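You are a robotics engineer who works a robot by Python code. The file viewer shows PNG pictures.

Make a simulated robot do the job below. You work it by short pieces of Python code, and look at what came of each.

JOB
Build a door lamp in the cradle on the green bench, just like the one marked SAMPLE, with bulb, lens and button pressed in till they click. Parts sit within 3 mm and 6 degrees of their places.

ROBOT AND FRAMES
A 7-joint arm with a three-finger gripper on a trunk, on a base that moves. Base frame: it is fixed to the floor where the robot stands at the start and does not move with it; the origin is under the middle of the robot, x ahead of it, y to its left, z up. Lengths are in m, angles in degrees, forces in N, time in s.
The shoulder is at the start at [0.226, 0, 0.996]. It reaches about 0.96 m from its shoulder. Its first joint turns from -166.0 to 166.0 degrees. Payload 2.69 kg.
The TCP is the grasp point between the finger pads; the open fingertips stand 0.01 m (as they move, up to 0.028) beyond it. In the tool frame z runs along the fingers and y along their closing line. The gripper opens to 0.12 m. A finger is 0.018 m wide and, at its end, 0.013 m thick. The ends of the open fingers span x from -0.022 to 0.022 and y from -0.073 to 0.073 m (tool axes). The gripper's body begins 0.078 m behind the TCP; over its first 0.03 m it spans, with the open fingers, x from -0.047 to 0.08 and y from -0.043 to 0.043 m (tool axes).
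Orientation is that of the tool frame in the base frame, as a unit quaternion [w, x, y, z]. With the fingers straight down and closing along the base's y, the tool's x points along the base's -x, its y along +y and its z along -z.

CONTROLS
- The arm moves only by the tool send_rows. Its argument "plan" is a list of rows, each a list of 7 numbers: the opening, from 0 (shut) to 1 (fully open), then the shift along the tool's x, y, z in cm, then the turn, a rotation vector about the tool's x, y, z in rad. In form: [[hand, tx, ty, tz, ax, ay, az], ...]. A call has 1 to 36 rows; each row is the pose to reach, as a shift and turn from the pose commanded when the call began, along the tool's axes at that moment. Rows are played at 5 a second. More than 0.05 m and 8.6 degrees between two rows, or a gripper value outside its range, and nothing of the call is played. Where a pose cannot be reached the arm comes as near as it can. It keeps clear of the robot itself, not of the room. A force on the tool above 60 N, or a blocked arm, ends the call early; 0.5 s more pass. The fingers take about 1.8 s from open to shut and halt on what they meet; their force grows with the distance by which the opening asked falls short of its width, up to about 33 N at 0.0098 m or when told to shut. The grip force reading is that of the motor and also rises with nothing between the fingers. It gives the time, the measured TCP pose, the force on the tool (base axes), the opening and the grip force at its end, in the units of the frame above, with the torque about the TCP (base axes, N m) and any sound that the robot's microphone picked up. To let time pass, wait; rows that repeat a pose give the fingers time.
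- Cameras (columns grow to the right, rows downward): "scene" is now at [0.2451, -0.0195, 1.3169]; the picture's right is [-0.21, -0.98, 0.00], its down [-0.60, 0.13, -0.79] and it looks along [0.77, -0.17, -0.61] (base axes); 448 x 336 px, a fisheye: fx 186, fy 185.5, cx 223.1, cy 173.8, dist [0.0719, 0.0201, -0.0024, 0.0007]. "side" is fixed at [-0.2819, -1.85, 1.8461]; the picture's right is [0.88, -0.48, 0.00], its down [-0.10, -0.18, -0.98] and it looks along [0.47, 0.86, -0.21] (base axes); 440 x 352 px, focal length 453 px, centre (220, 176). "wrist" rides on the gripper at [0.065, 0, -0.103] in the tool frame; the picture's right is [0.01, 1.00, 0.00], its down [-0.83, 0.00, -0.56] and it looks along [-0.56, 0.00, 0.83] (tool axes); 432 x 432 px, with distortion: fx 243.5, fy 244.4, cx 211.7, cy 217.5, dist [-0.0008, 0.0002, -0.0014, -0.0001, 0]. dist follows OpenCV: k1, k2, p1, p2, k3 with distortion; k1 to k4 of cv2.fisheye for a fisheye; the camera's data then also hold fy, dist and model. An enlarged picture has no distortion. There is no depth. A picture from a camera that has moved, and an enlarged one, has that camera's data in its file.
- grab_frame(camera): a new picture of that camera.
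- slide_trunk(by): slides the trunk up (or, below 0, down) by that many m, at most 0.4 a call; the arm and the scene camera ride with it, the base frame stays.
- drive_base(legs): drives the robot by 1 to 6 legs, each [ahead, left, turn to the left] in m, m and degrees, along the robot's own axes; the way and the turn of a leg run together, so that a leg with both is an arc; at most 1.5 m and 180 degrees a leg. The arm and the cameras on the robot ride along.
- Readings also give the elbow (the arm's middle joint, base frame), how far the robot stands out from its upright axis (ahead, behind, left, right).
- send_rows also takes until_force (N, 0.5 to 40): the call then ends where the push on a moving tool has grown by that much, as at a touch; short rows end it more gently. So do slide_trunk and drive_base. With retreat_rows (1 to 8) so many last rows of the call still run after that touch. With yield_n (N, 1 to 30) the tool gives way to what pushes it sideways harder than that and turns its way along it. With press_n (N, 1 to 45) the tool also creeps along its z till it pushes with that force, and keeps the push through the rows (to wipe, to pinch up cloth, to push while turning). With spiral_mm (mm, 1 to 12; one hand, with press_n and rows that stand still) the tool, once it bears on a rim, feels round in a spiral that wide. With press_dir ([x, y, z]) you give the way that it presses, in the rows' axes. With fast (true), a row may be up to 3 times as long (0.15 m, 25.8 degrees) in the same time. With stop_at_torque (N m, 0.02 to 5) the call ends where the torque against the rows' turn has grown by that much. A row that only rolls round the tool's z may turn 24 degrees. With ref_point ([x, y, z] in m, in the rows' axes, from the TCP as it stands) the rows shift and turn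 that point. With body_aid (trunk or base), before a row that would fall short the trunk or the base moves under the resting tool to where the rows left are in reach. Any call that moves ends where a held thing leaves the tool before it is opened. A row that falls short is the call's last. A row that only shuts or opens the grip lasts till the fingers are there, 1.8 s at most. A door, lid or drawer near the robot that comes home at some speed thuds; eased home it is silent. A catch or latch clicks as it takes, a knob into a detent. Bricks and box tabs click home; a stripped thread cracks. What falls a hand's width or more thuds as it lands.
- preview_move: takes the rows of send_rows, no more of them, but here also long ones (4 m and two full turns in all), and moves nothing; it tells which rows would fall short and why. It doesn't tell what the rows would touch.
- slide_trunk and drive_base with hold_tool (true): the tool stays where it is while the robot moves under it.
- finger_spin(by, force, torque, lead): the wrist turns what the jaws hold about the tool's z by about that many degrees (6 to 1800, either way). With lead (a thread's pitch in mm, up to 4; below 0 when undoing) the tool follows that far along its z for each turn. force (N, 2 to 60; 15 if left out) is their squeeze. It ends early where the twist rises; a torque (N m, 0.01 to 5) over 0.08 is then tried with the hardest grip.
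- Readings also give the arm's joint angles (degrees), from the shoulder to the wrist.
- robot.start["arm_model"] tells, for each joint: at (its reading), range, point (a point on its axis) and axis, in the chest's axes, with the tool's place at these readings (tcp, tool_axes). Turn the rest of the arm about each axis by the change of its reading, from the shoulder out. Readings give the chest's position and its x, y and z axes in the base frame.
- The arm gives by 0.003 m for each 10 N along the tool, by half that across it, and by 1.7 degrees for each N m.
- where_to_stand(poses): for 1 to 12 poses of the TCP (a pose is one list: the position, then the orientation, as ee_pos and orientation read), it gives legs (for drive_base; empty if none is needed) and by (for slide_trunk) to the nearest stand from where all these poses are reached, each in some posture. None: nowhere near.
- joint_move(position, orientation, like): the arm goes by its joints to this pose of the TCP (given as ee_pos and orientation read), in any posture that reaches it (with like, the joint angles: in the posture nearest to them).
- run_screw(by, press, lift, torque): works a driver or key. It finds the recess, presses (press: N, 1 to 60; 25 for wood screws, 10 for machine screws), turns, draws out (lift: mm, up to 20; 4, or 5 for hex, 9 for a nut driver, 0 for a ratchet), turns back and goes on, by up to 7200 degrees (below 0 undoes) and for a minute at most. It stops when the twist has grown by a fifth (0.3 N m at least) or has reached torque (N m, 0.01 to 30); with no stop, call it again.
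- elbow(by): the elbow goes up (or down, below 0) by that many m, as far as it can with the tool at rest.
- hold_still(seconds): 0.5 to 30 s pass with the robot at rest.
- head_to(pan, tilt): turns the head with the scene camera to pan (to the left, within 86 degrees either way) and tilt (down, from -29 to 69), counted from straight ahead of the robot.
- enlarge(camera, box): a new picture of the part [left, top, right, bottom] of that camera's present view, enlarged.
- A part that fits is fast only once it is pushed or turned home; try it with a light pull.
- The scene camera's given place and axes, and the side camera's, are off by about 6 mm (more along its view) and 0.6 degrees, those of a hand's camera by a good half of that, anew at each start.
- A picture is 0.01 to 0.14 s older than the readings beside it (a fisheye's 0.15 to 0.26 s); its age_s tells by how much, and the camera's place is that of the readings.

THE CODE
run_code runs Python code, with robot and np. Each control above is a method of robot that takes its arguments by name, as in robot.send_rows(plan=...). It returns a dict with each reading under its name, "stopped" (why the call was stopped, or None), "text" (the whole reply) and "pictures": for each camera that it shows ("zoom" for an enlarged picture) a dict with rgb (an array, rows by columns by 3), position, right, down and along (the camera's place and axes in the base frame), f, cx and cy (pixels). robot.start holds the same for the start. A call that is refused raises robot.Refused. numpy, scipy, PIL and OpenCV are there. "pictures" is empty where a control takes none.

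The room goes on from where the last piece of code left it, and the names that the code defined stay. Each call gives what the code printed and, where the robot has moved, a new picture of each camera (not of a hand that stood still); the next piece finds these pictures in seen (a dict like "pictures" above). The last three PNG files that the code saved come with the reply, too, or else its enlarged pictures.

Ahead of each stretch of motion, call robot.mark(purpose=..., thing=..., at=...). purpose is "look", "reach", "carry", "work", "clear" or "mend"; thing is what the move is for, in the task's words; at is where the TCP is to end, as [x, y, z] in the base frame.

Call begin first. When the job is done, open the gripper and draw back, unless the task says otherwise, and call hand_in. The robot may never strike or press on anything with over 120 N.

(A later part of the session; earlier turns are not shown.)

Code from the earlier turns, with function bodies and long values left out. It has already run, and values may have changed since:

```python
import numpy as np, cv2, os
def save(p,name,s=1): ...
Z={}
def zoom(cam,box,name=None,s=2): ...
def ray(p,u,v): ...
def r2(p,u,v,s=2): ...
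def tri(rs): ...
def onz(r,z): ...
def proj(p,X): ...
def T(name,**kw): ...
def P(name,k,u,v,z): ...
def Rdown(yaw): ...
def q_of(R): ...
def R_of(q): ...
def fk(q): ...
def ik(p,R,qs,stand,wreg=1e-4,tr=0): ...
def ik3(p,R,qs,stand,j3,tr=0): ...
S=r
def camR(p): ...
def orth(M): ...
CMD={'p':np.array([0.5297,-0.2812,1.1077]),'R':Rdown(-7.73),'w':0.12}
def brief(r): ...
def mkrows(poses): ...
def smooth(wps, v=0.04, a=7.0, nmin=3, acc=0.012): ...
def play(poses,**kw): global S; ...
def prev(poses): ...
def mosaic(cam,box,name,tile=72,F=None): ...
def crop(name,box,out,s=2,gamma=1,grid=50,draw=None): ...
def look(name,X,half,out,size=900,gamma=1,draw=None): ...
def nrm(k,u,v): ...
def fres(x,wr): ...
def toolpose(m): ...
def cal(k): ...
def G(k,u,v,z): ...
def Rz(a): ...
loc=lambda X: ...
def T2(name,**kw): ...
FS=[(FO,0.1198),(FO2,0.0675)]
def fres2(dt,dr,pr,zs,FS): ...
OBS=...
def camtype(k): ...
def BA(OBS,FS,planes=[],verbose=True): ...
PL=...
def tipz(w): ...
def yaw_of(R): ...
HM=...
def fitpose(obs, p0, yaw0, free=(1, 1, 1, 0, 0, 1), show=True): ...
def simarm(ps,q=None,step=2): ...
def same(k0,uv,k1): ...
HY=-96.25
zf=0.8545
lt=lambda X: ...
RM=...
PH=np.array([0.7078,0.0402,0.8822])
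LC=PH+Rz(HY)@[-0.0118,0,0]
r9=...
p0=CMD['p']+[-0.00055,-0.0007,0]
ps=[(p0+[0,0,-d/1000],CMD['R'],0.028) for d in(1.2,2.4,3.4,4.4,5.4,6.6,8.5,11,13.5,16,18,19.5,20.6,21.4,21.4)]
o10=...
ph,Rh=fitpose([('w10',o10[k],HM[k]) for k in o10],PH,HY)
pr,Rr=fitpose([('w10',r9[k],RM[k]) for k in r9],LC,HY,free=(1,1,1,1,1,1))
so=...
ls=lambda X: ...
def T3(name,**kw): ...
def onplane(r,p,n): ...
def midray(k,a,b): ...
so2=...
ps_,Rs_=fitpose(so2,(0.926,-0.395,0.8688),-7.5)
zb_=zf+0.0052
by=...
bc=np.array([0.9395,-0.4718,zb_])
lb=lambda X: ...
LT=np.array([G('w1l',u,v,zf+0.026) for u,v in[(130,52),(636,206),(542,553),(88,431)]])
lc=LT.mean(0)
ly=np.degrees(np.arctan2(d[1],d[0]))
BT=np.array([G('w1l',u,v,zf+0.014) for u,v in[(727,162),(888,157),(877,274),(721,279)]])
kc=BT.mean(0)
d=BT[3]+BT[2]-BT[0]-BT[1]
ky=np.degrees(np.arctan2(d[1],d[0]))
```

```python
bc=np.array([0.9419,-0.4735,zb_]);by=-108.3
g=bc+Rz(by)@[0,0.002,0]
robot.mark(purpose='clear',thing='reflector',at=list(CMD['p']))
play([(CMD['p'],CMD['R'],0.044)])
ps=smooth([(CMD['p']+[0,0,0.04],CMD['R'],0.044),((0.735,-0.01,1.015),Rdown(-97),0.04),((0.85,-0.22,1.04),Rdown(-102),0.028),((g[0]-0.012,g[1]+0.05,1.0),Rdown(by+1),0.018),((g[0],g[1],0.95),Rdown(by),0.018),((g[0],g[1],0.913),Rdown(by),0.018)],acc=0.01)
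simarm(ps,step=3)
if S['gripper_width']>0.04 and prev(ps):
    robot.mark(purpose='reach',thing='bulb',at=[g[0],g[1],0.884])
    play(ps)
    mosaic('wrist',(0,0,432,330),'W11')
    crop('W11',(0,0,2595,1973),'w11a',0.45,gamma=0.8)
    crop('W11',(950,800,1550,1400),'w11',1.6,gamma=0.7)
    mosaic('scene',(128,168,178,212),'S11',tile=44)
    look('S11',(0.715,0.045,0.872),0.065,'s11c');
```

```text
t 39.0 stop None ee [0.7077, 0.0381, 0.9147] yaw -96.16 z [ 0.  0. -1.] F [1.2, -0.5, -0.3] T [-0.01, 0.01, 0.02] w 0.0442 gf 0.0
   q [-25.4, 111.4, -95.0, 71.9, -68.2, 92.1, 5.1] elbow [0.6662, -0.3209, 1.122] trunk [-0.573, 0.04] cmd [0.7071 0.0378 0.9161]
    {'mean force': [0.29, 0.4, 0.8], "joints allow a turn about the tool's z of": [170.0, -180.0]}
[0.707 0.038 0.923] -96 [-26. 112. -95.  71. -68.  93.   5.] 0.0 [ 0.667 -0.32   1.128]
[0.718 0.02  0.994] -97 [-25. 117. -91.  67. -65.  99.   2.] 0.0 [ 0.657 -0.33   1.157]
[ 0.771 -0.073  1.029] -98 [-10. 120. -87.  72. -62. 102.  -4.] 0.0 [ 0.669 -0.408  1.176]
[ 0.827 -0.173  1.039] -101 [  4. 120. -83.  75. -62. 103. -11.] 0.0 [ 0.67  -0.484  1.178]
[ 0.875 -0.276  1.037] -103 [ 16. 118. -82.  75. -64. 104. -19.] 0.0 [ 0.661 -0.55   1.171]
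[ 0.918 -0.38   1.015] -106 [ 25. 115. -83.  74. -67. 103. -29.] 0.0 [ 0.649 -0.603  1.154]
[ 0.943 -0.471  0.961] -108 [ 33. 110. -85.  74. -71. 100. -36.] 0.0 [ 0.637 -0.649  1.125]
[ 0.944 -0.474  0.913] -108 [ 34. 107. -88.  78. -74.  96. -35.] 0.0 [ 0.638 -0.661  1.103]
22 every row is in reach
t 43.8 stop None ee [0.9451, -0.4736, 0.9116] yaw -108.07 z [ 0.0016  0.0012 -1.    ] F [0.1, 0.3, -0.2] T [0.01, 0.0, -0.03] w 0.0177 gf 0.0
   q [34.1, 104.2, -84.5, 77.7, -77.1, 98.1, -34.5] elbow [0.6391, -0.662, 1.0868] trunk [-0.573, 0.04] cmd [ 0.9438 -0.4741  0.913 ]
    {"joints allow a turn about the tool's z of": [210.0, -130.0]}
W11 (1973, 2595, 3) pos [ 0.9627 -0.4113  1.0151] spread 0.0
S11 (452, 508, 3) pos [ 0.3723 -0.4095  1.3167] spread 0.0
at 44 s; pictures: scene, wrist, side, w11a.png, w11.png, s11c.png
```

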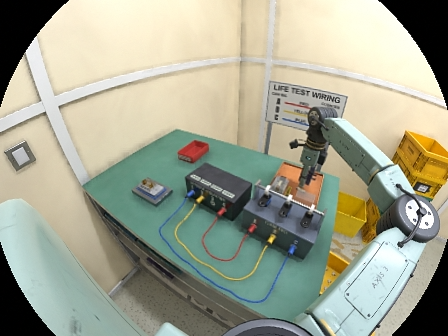

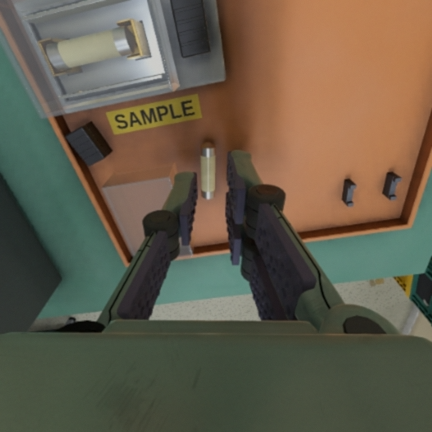

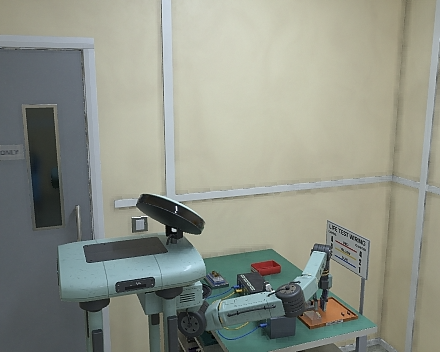

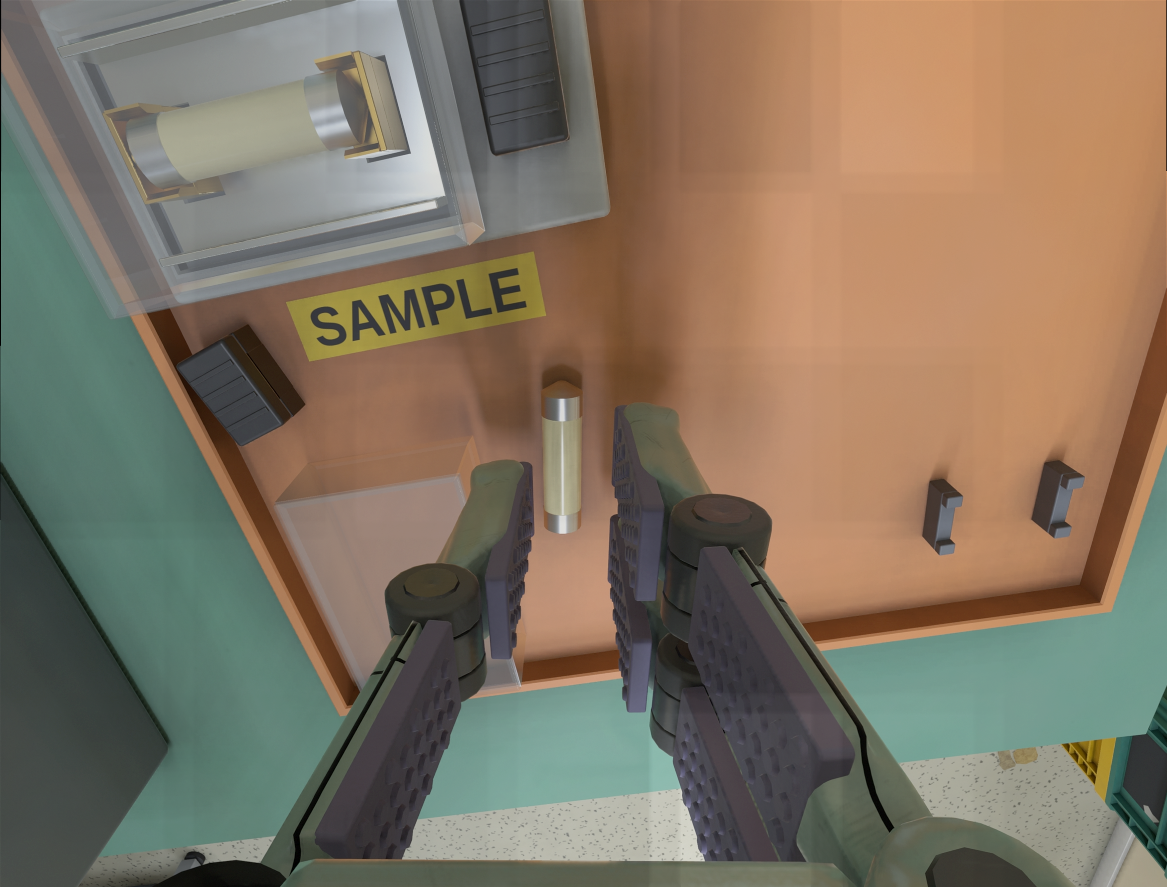

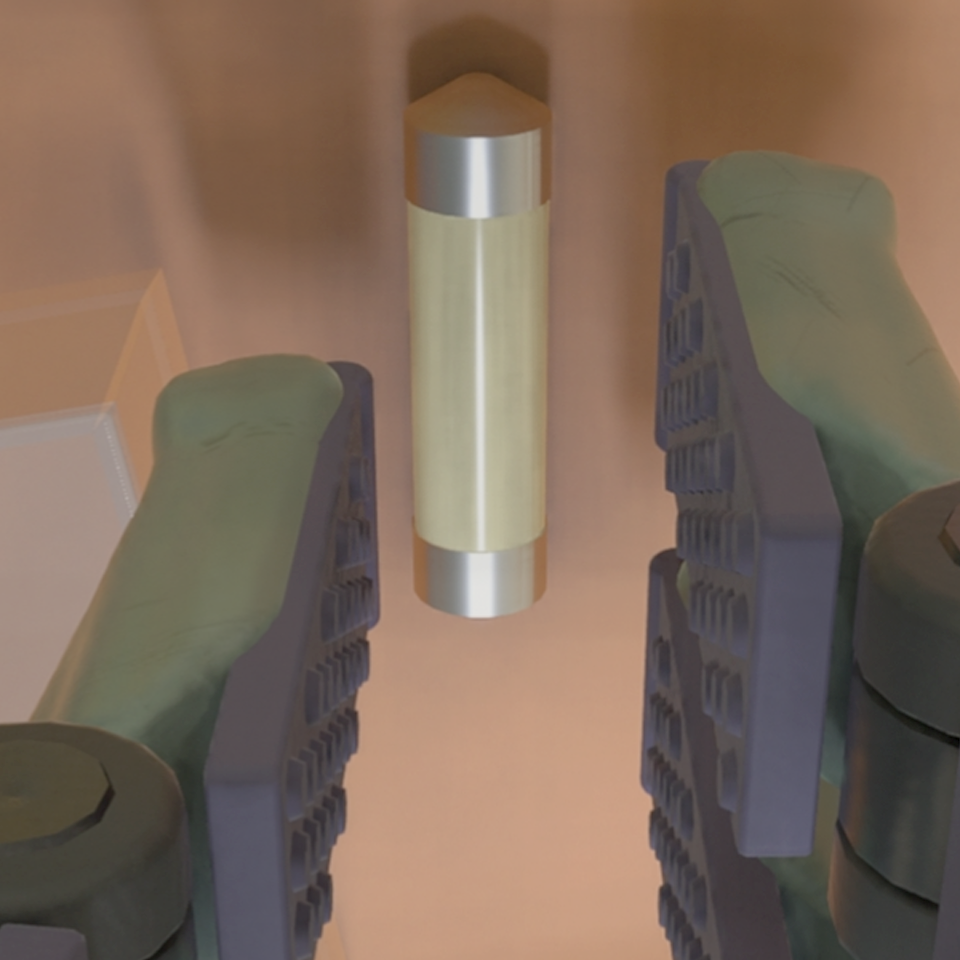

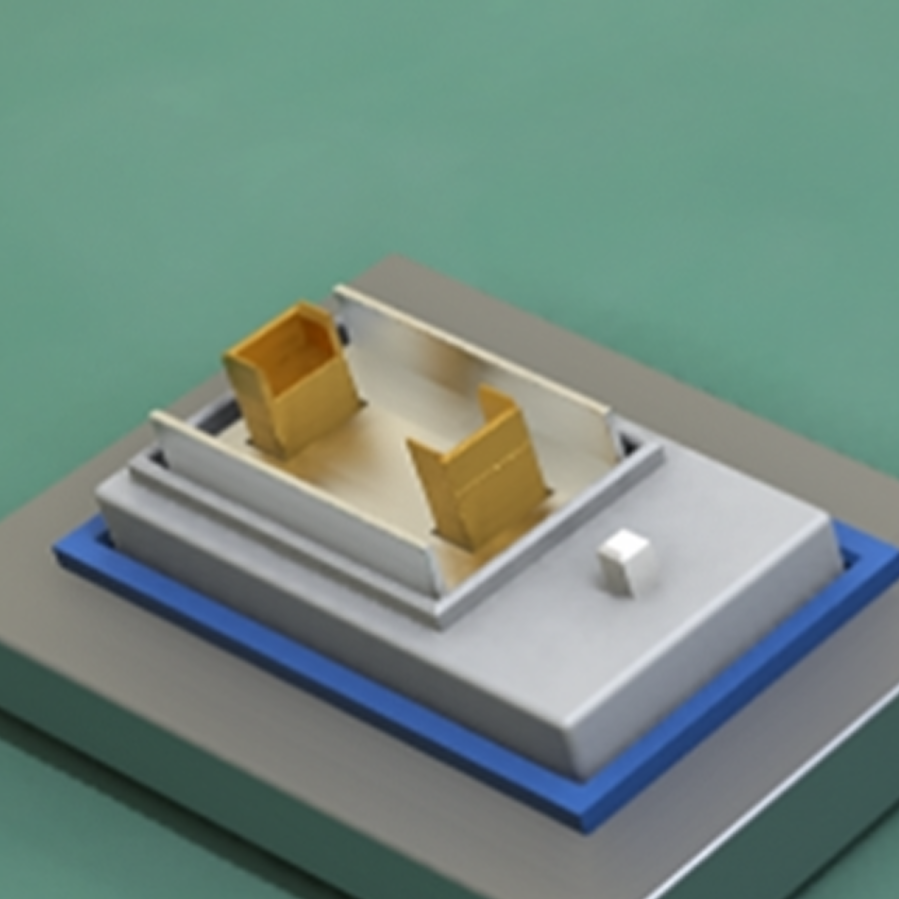

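```python
crop('W11',(340,500,1260,1200),'w11b',1.25,gamma=0.7)
crop('W11',(340,680,740,1040),'w11k',2.5,gamma=0.55)
OBS['lab1']['w11a']=(546,316);OBS['lab2']['w11a']=(534,251.5)
OBS['lab3']=dict(w11a=(309,361.5),w1l=(762,328));OBS['lab4']=dict(w11a=(287,302.5),w1l=(846,352));PL[0]+=['lab3','lab4']
B=BA(OBS,FS,PL,verbose=False)
for k in('lab1','lab2','lab3','lab4','c1'):print(k,B['X'][k])
pt,Rt=toolpose(Z['W11']);yt=yaw_of(Rt);print(pt,yt)
for z in(0.8595,0.860):
  for a,b in(((405,113),(552,113)),((414,586),(547,586))):
    r,an=midray('w11',a,b);X=onz(r,z);print(z,X,lt(X),an*np.linalg.norm(X-r[0]))
print('lens',lt(G('w11',161,269,zf)),lt(G('w11',114,402,zf+0.026)),lt(G('w11a',522,686,zf+0.026)))
print('finger back',[1000*Rt.T@(onplane(ray(cal('w11'),u,v),pt+Rt@[x,0,0],Rt[:,0])-pt) for u,v,x in((153,420,0.007),(372,366,0.009),(668,164,0.022),(894,215,0.020))])
```

```text
wrist [ 2.7079  0.0868 -5.6156] [0.2395 0.2128 0.0221] sd [0.2349 0.1735 0.3505] [0.0597 0.079  0.0517]
fing [46.0307  1.7269  8.8955 12.9562  0.2121] [25.8419]
scene [-5.5165 -4.2115 -7.1075] [0.3115 0.1511 0.2394] side [-2.1909 -0.6142 -6.7008] [ 0.2218 -0.161   0.0038] rms 0.5617465576563109
['s2c', 'sceneT2'] [0.0988 0.015  0.0483] [ 0.0136  0.0003 -0.0363]
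['sceneC', 'sceneT'] [-0.0918  0.0635 -0.0272] [-0.0111  0.0048  0.0329]
['sideA', 'sideB'] [-0.0146 -0.0122  0.0058] [ 0.0021 -0.0007  0.0015]
['w11a'] [ 0.1291 -0.0288 -0.0278] [-0.0006 -0.0024  0.0019]
['w1h', 'w1l'] [-0.2506 -0.2585  0.0631] [-0.0232  0.0031  0.0363]
['w2h', 'w2s'] [-0.5119  0.4751  0.038 ] [ 0.0292  0.0194 -0.0139]
['w3'] [ 0.2236  0.3108 -0.095 ] [-0.0006 -0.002   0.0055]
['w4'] [0.2412 0.0928 0.075 ] [ 0.0078 -0.0066  0.0176]
['w7', 'w7a'] [ 0.2131 -0.3411 -0.0831] [-0.0026 -0.0061 -0.0189]
['wrig'] [-0.0402 -0.0181 -0.0484] [ 0.0002  0.0055 -0.0022]
['wristC'] [-0.0928 -0.2431  0.0504] [-0.0164 -0.0031 -0.0478]
lab1 [ 0.9487 -0.4387  0.8553]
lab2 [ 0.9504 -0.4249  0.8553]
lab3 [ 0.8894 -0.4309  0.8552]
lab4 [ 0.8912 -0.4173  0.8552]
c1 [ 1.0585 -0.4471  0.8689]
[ 0.9439 -0.4732  0.912 ] -108.08784107167892
0.8595 [ 0.9468 -0.4558  0.8595] [-17.5  -2.6 -52.5] 0.010186114248457185
0.8595 [ 0.9353 -0.4911  0.8595] [ 19.7  -2.6 -52.5] 0.010382609410195044
0.86 [ 0.9468 -0.4556  0.86  ] [-17.6  -2.6 -52. ] 0.0101544999973379
0.86 [ 0.9354 -0.4908  0.86  ] [ 19.4  -2.6 -52. ] 0.010350385304597852
lens [ -4.1 -26.3 -57.5] [ -5.  -26.  -31.5] [ 60.6 -13.9 -31.5]
finger back [array([  7.    , -22.3157,  24.3186]), array([ 9.    , -8.9477, 28.1455]), array([22.    ,  9.0456, 28.0709]), array([20.    , 22.2882, 25.129 ])]
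at 44 s; pictures: w11b.png, w11k.png
```

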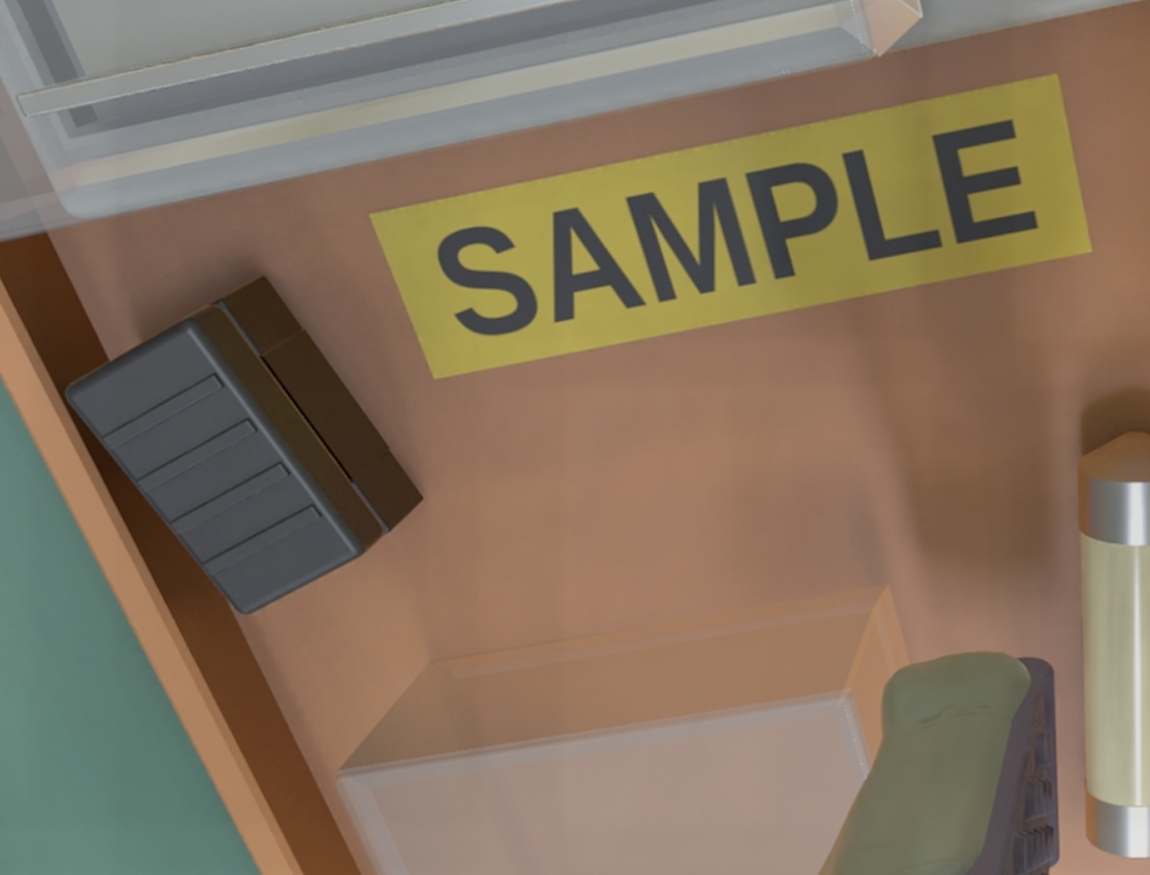

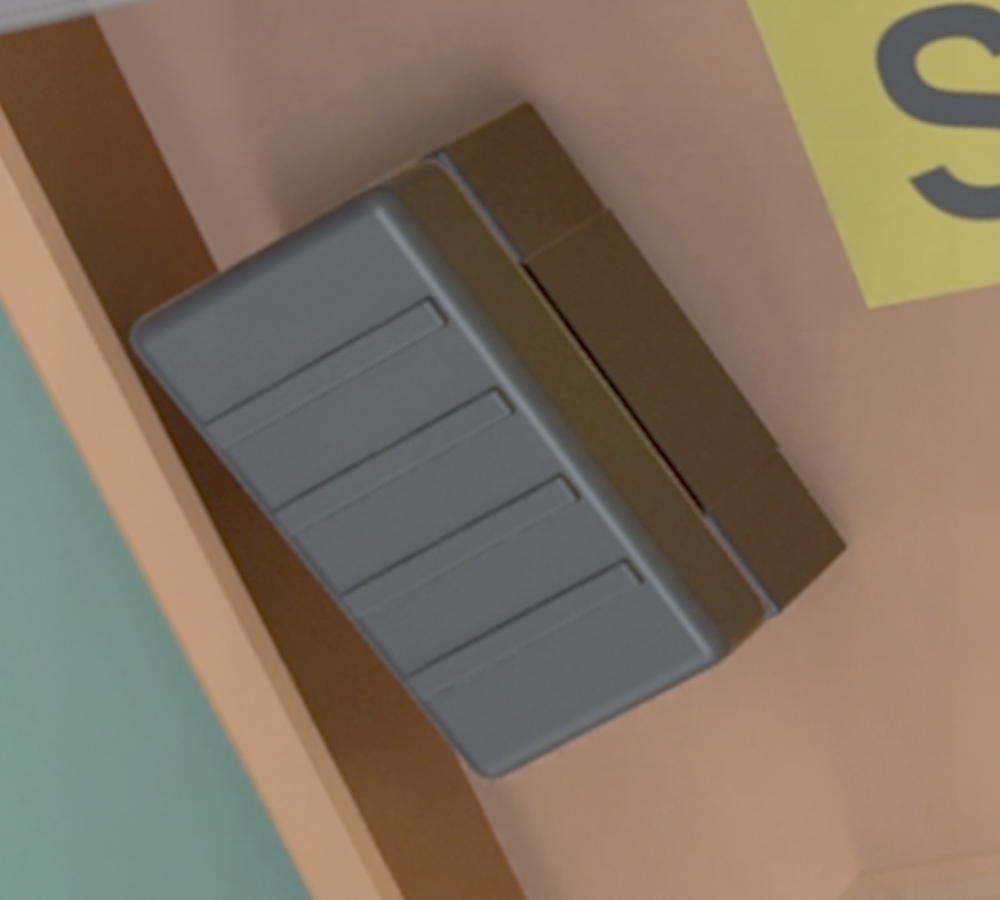

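```python
zf=0.8549
tgt=CMD['p']+[0,0,-0.0268]
ps=smooth([(tgt+[0,0,0.013],CMD['R'],0.018),(tgt,CMD['R'],0.018)],v=0.0045,acc=0.003)
r=play(ps,until_force=4)
if r['stopped'] is None: play([(CMD['p'],CMD['R'],0.005)]*2)
mosaic('wrist',(144,100,284,260),'W12')
crop('W12',(100,150,700,850),'w12',1.5,gamma=0.7)
mosaic('scene',(276,160,320,204),'S12',tile=44)
look('S12',(0.945,-0.473,0.855),0.05,'s12c');
```

```text
t 45.8 stop None ee [0.9449, -0.4729, 0.8855] yaw -108.07 z [ 0.0016  0.0012 -1.    ] F [0.3, -0.9, 0.2] T [0.01, -0.01, 0.0] w 0.0177 gf 0.1
   q [34.6, 102.3, -85.9, 79.3, -78.6, 96.0, -33.9] elbow [0.6405, -0.6672, 1.076] trunk [-0.573, 0.04] cmd [ 0.9438 -0.4741  0.8862]
    {"joints allow a turn about the tool's z of": [210.0, -130.0]}
t 46.8 stop None ee [0.945, -0.4728, 0.8854] yaw -107.98 z [ 0.0016  0.0012 -1.    ] F [-0.6, -0.4, 0.5] T [-0.01, -0.03, 0.04] w 0.0104 gf 14.4
   q [34.6, 102.3, -86.0, 79.3, -78.6, 96.0, -33.9] elbow [0.6405, -0.6672, 1.076] trunk [-0.573, 0.04] cmd [ 0.9438 -0.4741  0.8862]
    {'mean force': [0.22, 0.0, 0.18], "joints allow a turn about the tool's z of": [210.0, -130.0]}
W12 (957, 840, 3) pos [ 0.9633 -0.4112  0.9892] spread 0.0
S12 (448, 448, 3) pos [ 0.3722 -0.4095  1.3167] spread 0.0
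at 47 s; pictures: scene, wrist, side, w12.png, s12c.png
```

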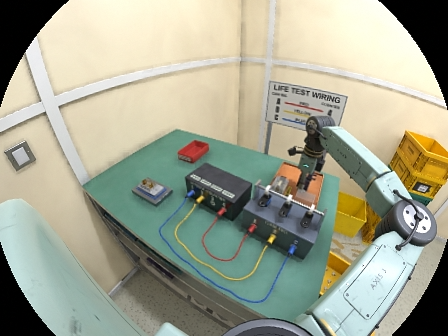

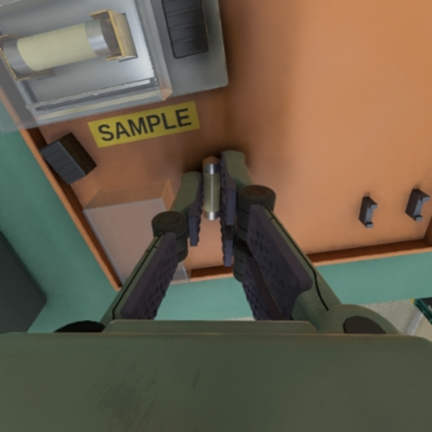

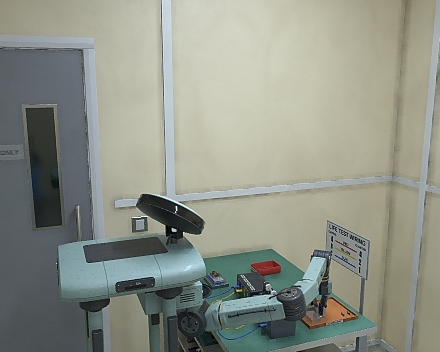

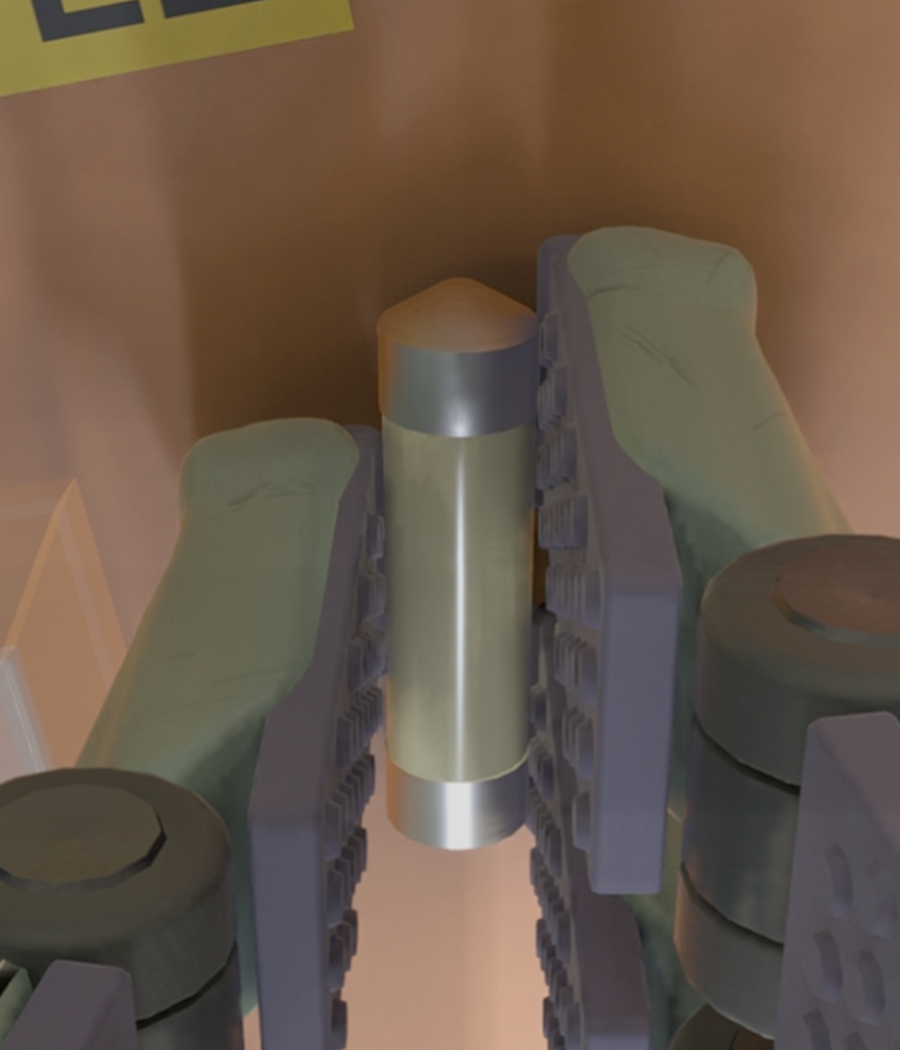

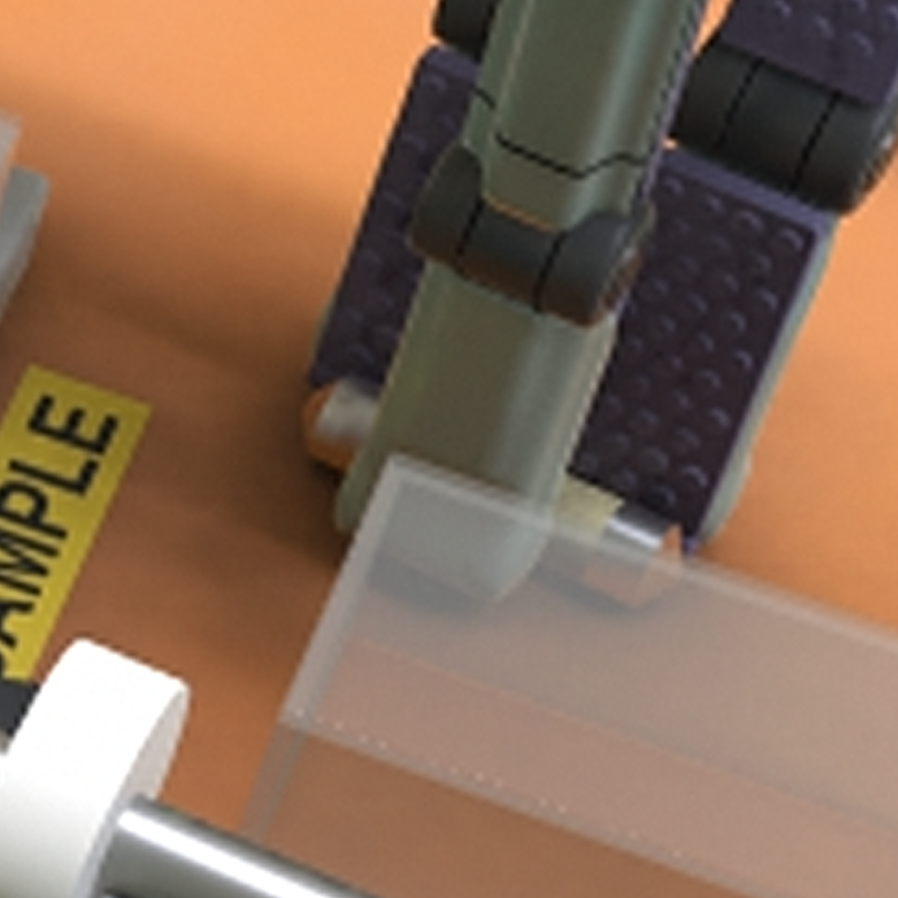

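```python
UM=dict(t1=(-18.55,0,5.15),g1=(-12.75,0,5.15),g2=(12.75,0,5.15),t2=(18.55,0,5.15),l1=(-18.55,-5.15,0),r1=(-18.55,5.15,0),l2=(18.55,-5.15,0),r2=(18.55,5.15,0))
o12=dict(t1=(460,351),g1=(459,436),g2=(458,781),t2=(458,850),l1=(378,324),r1=(540,324),l2=(387,812),r2=(529,812))
pb,Rb=fitpose([('w12',o12[k],UM[k]) for k in o12],bc,by)
pb,Rb=fitpose([('w12',o12[k],UM[k]) for k in o12],(bc[0],bc[1],0.860),by,free=(1,1,0,0,0,1))
print([np.round(1000*Rb.T@(G('w12',*o12[k],0.86+UM[k][2]/1000)-pb),2) for k in o12],np.round(1000*Rb.T@(G('w12',459,279,0.86)-pb),2))
pt,Rt=toolpose(Z['W12']);inh=Rt.T@(pb-pt);print('in tool',inh,yaw_of(Rt))
PH=np.array([0.7076,0.0407,0.8823]);HY=-96.1
LC=PH+Rz(HY)@[-0.0118,0,0]
g=LC+[0,0,0.026]-Rdown(HY)@inh;print(g)
w=0.005
ps=smooth([(CMD['p']+[0,0,0.065],CMD['R'],w),((0.93,-0.42,1.01),Rdown(-107),w),((0.85,-0.22,1.04),Rdown(-102),w),((g[0]+0.02,g[1]-0.035,1.01),Rdown(HY-1),w),(g+[0,0,0.03],Rdown(HY),w),(g,Rdown(HY),w)],acc=0.01)
if prev(ps):
    robot.mark(purpose='carry',thing='bulb',at=list(g-[0,0,0.007]))
    play(ps)
    mosaic('wrist',(126,72,300,280),'W13')
    crop('W13',(150,100,900,1200),'w13',1.15,gamma=0.65)
    mosaic('scene',(128,160,172,204),'S13',tile=44)
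    look('S13',(0.715,0.052,0.888),0.045,'s13c');
```

```text
pose [ 0.9438 -0.4738  0.8603] yaw -107.93 tilt [0. 0.] rms px 1.22 max 3.5
pose [ 0.9438 -0.4739  0.86  ] yaw -107.93 tilt [0. 0.] rms px 1.27 max 3.7
[array([-18.63,   0.05,   5.15]), array([-13.  ,   0.  ,   5.15]), array([12.76, -0.  ,  5.15]), array([18.55,  0.01,  5.15]), array([-18.44,  -5.2 ,   0.  ]), array([-18.47,   5.15,   0.  ]), array([18.69, -5.2 ,  0.  ]), array([18.65,  5.19,  0.  ])] [-21.41  -0.03   0.  ]
in tool [-0.0015 -0.0001  0.0259] -108.03654905698176
[0.7091 0.0539 0.9342]
22 every row is in reach
t 51.6 stop None ee [0.7091, 0.0549, 0.9335] yaw -95.92 z [ 0.0042 -0.0016 -1.    ] F [0.8, -0.6, 0.0] T [-0.01, -0.03, -0.01] w 0.0104 gf 14.0
   q [-29.0, 109.8, -91.9, 65.8, -71.3, 96.4, 3.8] elbow [0.6632, -0.3013, 1.1189] trunk [-0.573, 0.04] cmd [0.7091 0.0539 0.9342]
    {"joints allow a turn about the tool's z of": [170.0, -170.0]}
W13 (1243, 1043, 3) pos [0.7154 0.1206 1.0375] spread 0.0
S13 (448, 447, 3) pos [ 0.3722 -0.4094  1.3167] spread 0.0
at 52 s; pictures: scene, wrist, side, w13.png, s13c.png
```

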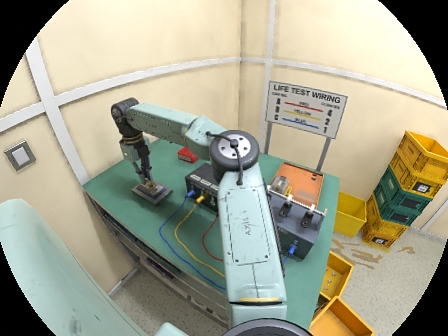

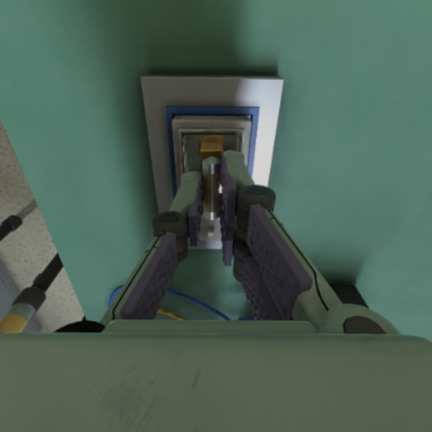

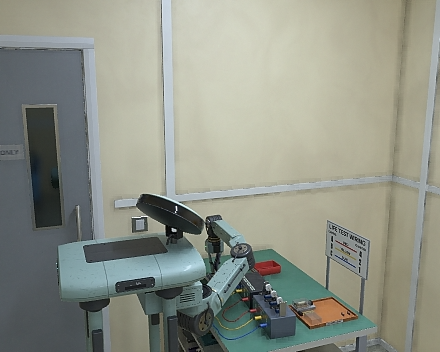

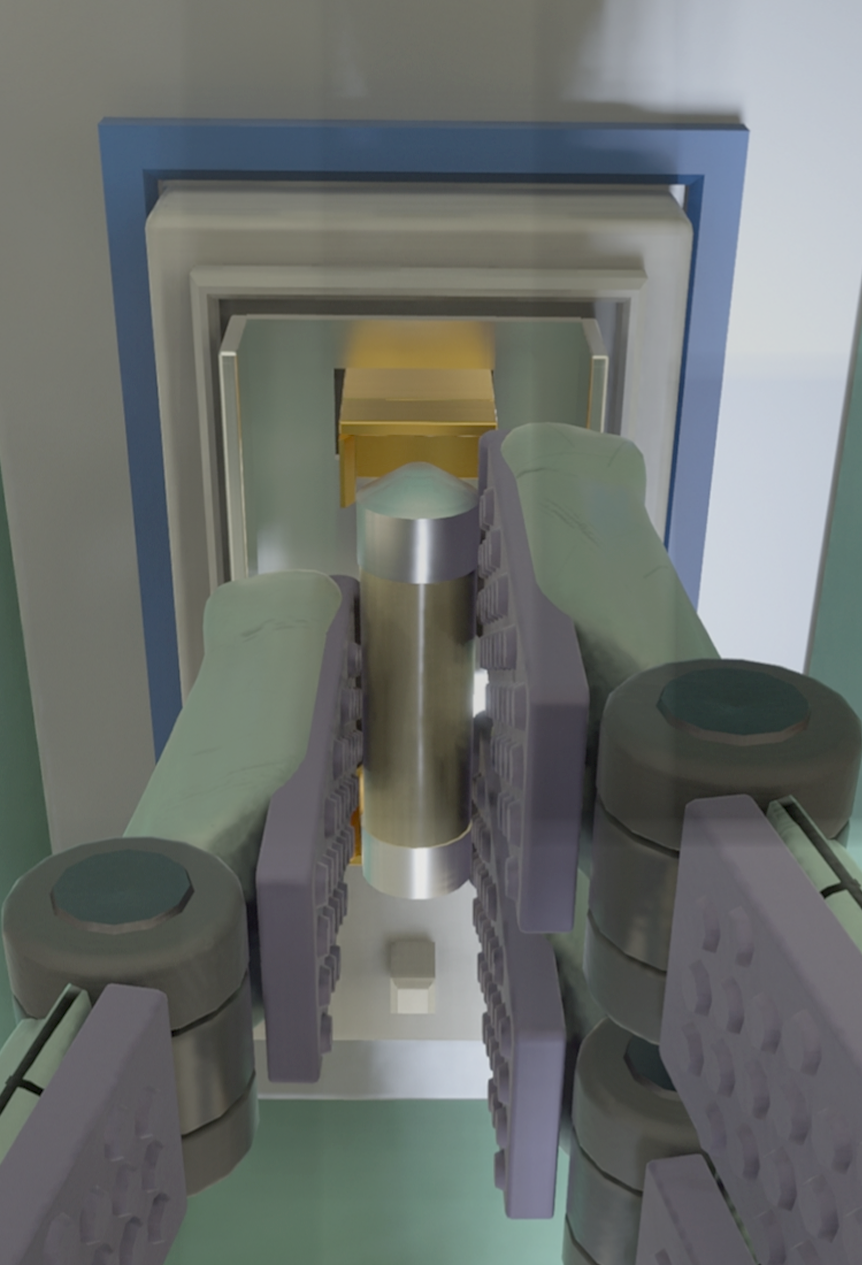

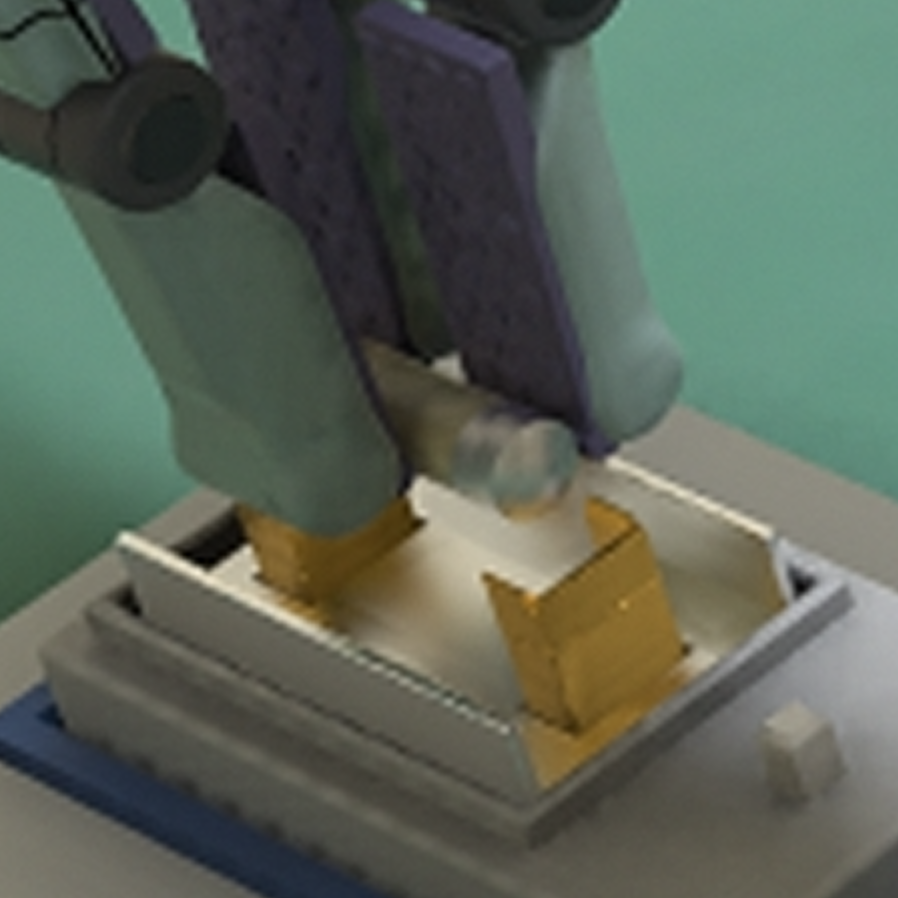

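```python
o13=dict(c3=(145,226),c4=(694,230),r3=(190,274),r4=(647,277),At1=(339,422),At2=(497,424),s1=(392,938),s2=(434,939))
ph,Rh=fitpose([('w13',o13[k],HM[k]) for k in o13],PH,HY)
lh=lambda X:np.round(1000*Rh.T@(X-ph),2)
print('clip A inner top edge',lh(G('w13',418,436,ph[2]+0.0172)),'outer',lh(G('w13',418,423,ph[2]+0.0172)),'clip B outer',lh(G('w13',355,864,ph[2]+0.0172)),'far end',lh(G('w13',410,1041,ph[2])))
print([same('w12',o12[k],'w13') for k in('t1','g1','g2','t2')])
pt,Rt=toolpose(Z['W13']);pb=pt+Rt@inh;print('bulb',lh(pb),'yaw',yaw_of(Rt),'tip',lh(G('w13',420,462,pb[2])))
```

```text
pose [0.7072 0.0411 0.8816] yaw -96.21 tilt [0. 0.] rms px 3.27 max 7.3
clip A inner top edge [-33.51   0.02  17.2 ] outer [-34.66   0.01  17.2 ] clip B outer [11.12 -6.04 17.2 ] far end [48.11 -0.31  0.  ]
[array([418.9041, 517.7959]), array([418.1383, 582.8868]), array([417.3725, 847.0791]), array([417.3725, 899.9176])]
bulb [-13.05   0.2   26.74] yaw -95.97750152195847 tip [-34.55   0.19  26.74]
at 52 s; pictures: none, as the robot has not moved
```

```python
p0=CMD['p']+Rh@[0.0012,-0.0002,0]
ps=[(p0+[0,0,-d/1000],CMD['R'],0.005) for d in(1.5,3,4.3,5.4,6.4,7.3,8.1,8.1)]
play(ps,until_force=4)
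mosaic('wrist',(126,72,300,280),'W14')
crop('W14',(150,100,900,1200),'w14',1.15,gamma=0.65)
mosaic('scene',(128,160,172,204),'S14',tile=44)
look('S14',(0.715,0.052,0.888),0.045,'s14c');
```

```text
time: 53.6
ee_pos: [0.7101, 0.0533, 0.9309]
orientation: [0.002, 0.742, 0.67, 0.001]
ft_force: [-0.5, 1.1, 0.5]
ft_torque: [0.01, 0.0, 0.01]
gripper_width: 0.0104
grip_force: 14.2
joint angles: [-28.7, 109.6, -92.0, 66.5, -71.4, 96.0, 4.1]
elbow: [0.6642, -0.3026, 1.115]
joints allow a turn about the tool's z of: [170.0, -170.0]
trunk travel left (down, up): [-0.573, 0.04]
robot x, y, heading: [0.1338, -0.4262, -7.8]
stands out: [0.584, 0.306, 0.64, 0.306]
chest position: [0.2602, -0.4424, 0.9965]
chest axes: [[0.9909, -0.1345, 0.0], [0.1345, 0.9909, 0.0], [0.0, 0.0, 1.0]]
head pan, tilt: [32.0, 38.1]
stopped in row 7: the force on the tool changed by as much as was asked; the commanded pose now lies on the row's line, as far along as the tool got
t 53.6 stop stopped in row 7: the force on the tool changed by as much as was asked; the commanded pose now lies on the row's line, as far along as the tool got ee [0.7101, 0.0533, 0.9309] yaw -95.84 z [ 0.0042 -0.0016 -1.    ] F [-0.5, 1.1, 0.5] T [0.01, 0.0, 0.01] w 0.0104 gf 14.2
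   q [-28.7, 109.6, -92.0, 66.5, -71.4, 96.0, 4.1] elbow [0.6642, -0.3026, 1.115] trunk [-0.573, 0.04] cmd [0.7101 0.0533 0.9309]
    {"joints allow a turn about the tool's z of": [170.0, -170.0], 'stopped in row 7': "the force on the tool changed by as much as was asked; the commanded pose now lies on the row's line, as far along as the tool got"}
W14 (1243, 1043, 3) pos [0.7145 0.1193 1.0317] spread 0.0
S14 (448, 447, 3) pos [ 0.3722 -0.4095  1.3166] spread 0.0
at 54 s; pictures: scene, wrist, side, w14.png, s14c.png
```

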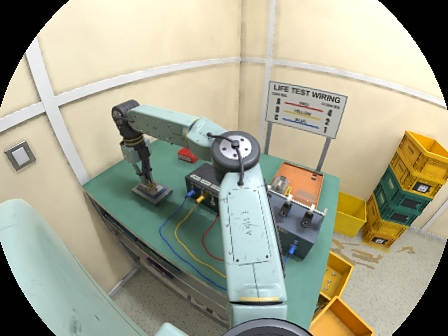

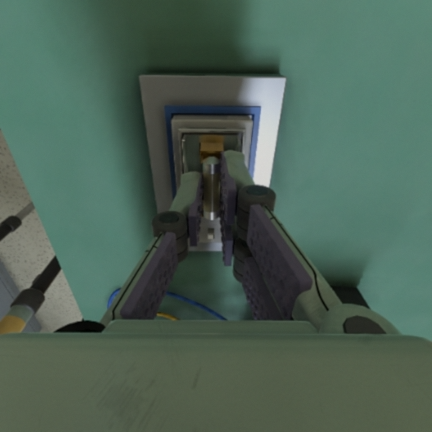

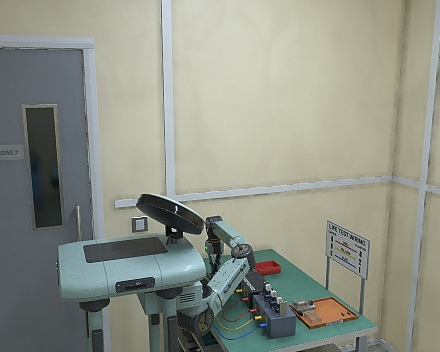

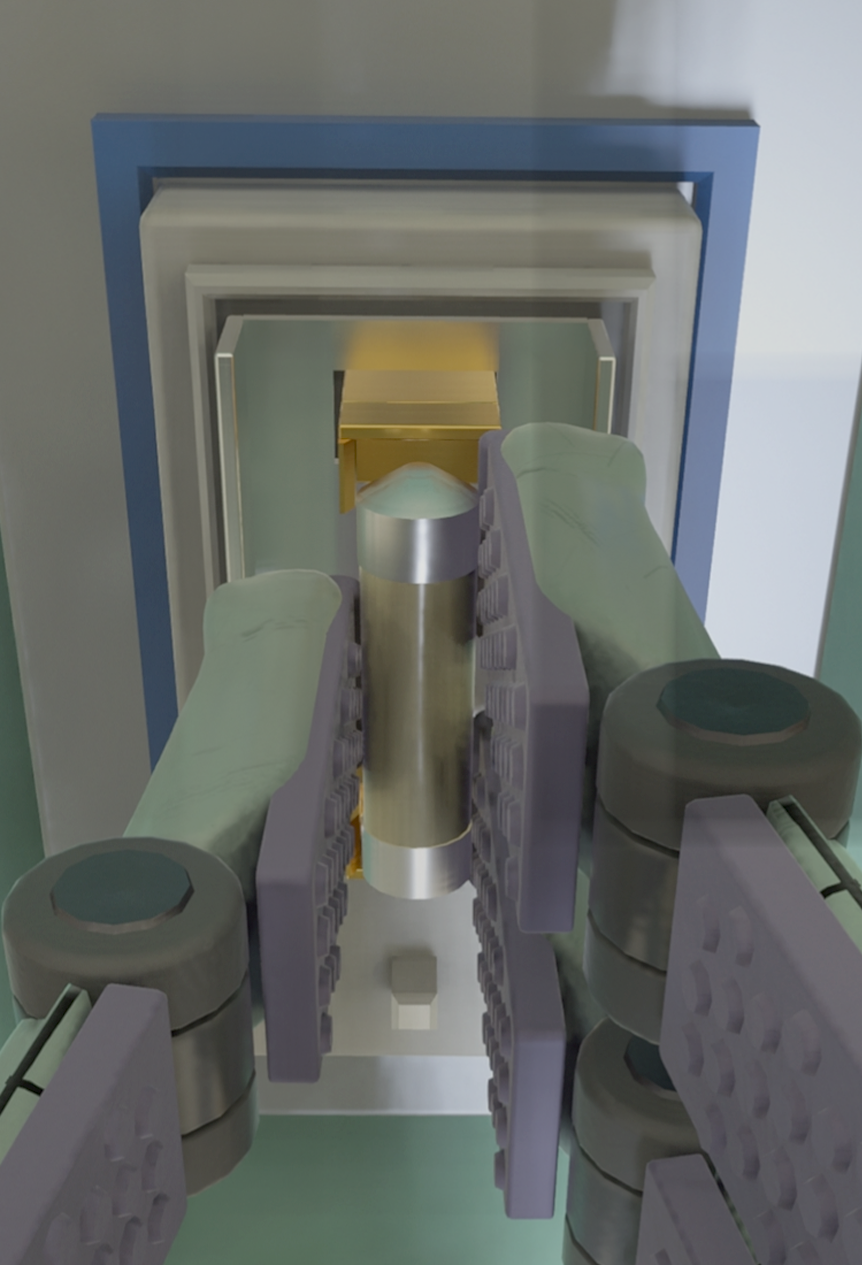

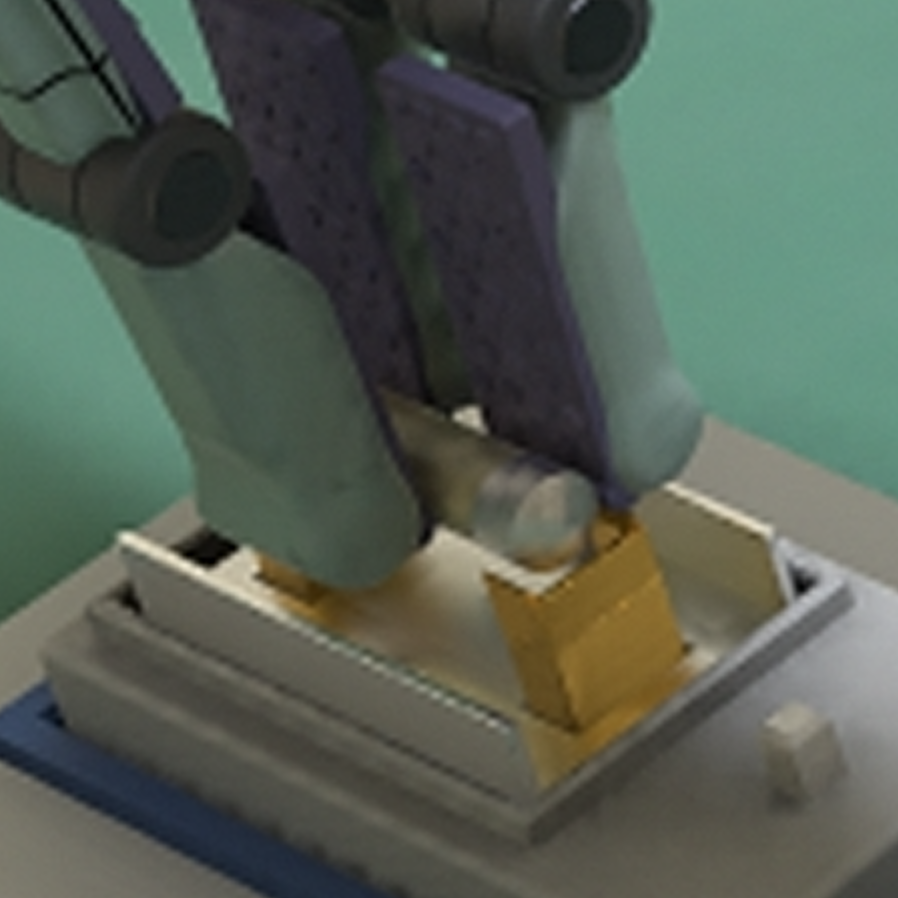

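```python
o14=dict(c3=(139,224),c4=(703,230),r3=(186,273),r4=(655,277),At1=(338,425),At2=(501,427),s1=(393,952),s2=(436,953))
ph,Rh=fitpose([('w14',o14[k],HM[k]) for k in o14],PH,HY)
pt,Rt=toolpose(Z['W14']);pb=pt+Rt@inh;print(pt,'bulb',lh(pb),'yaw',yaw_of(Rt),'tip',lh(G('w14',420,462,pb[2])))
print('clip A inner top edge',lh(G('w14',418,440,ph[2]+0.0172)),'outer',lh(G('w14',418,426,ph[2]+0.0172)),'clip B outer',lh(G('w14',355,878,ph[2]+0.0172)),'far end',lh(G('w14',410,1056,ph[2])))
crop('W14',(400,380,630,610),'k1',4,gamma=0.6);crop('W14',(400,740,630,1030),'k2',4,gamma=0.6)
mosaic('scene',(136,168,160,192),'S14b',tile=24)
look('S14b',(0.713,0.04,0.89),0.025,'s14d',gamma=0.7);
```

```text
pose [0.7076 0.0406 0.8816] yaw -96.19 tilt [0. 0.] rms px 3.58 max 8.1
[0.7091 0.054  0.93  ] bulb [-12.     0.05  22.53] yaw -95.93656503588146 tip [-33.5    0.04  22.53]
clip A inner top edge [-33.53  -0.13  17.2 ] outer [-34.74  -0.14  17.2 ] clip B outer [11.12 -6.03 17.2 ] far end [48.11 -0.41  0.  ]
S14b (448, 447, 3) pos [ 0.3722 -0.4095  1.3166] spread 0.0
at 54 s; pictures: k1.png, k2.png, s14d.png
```

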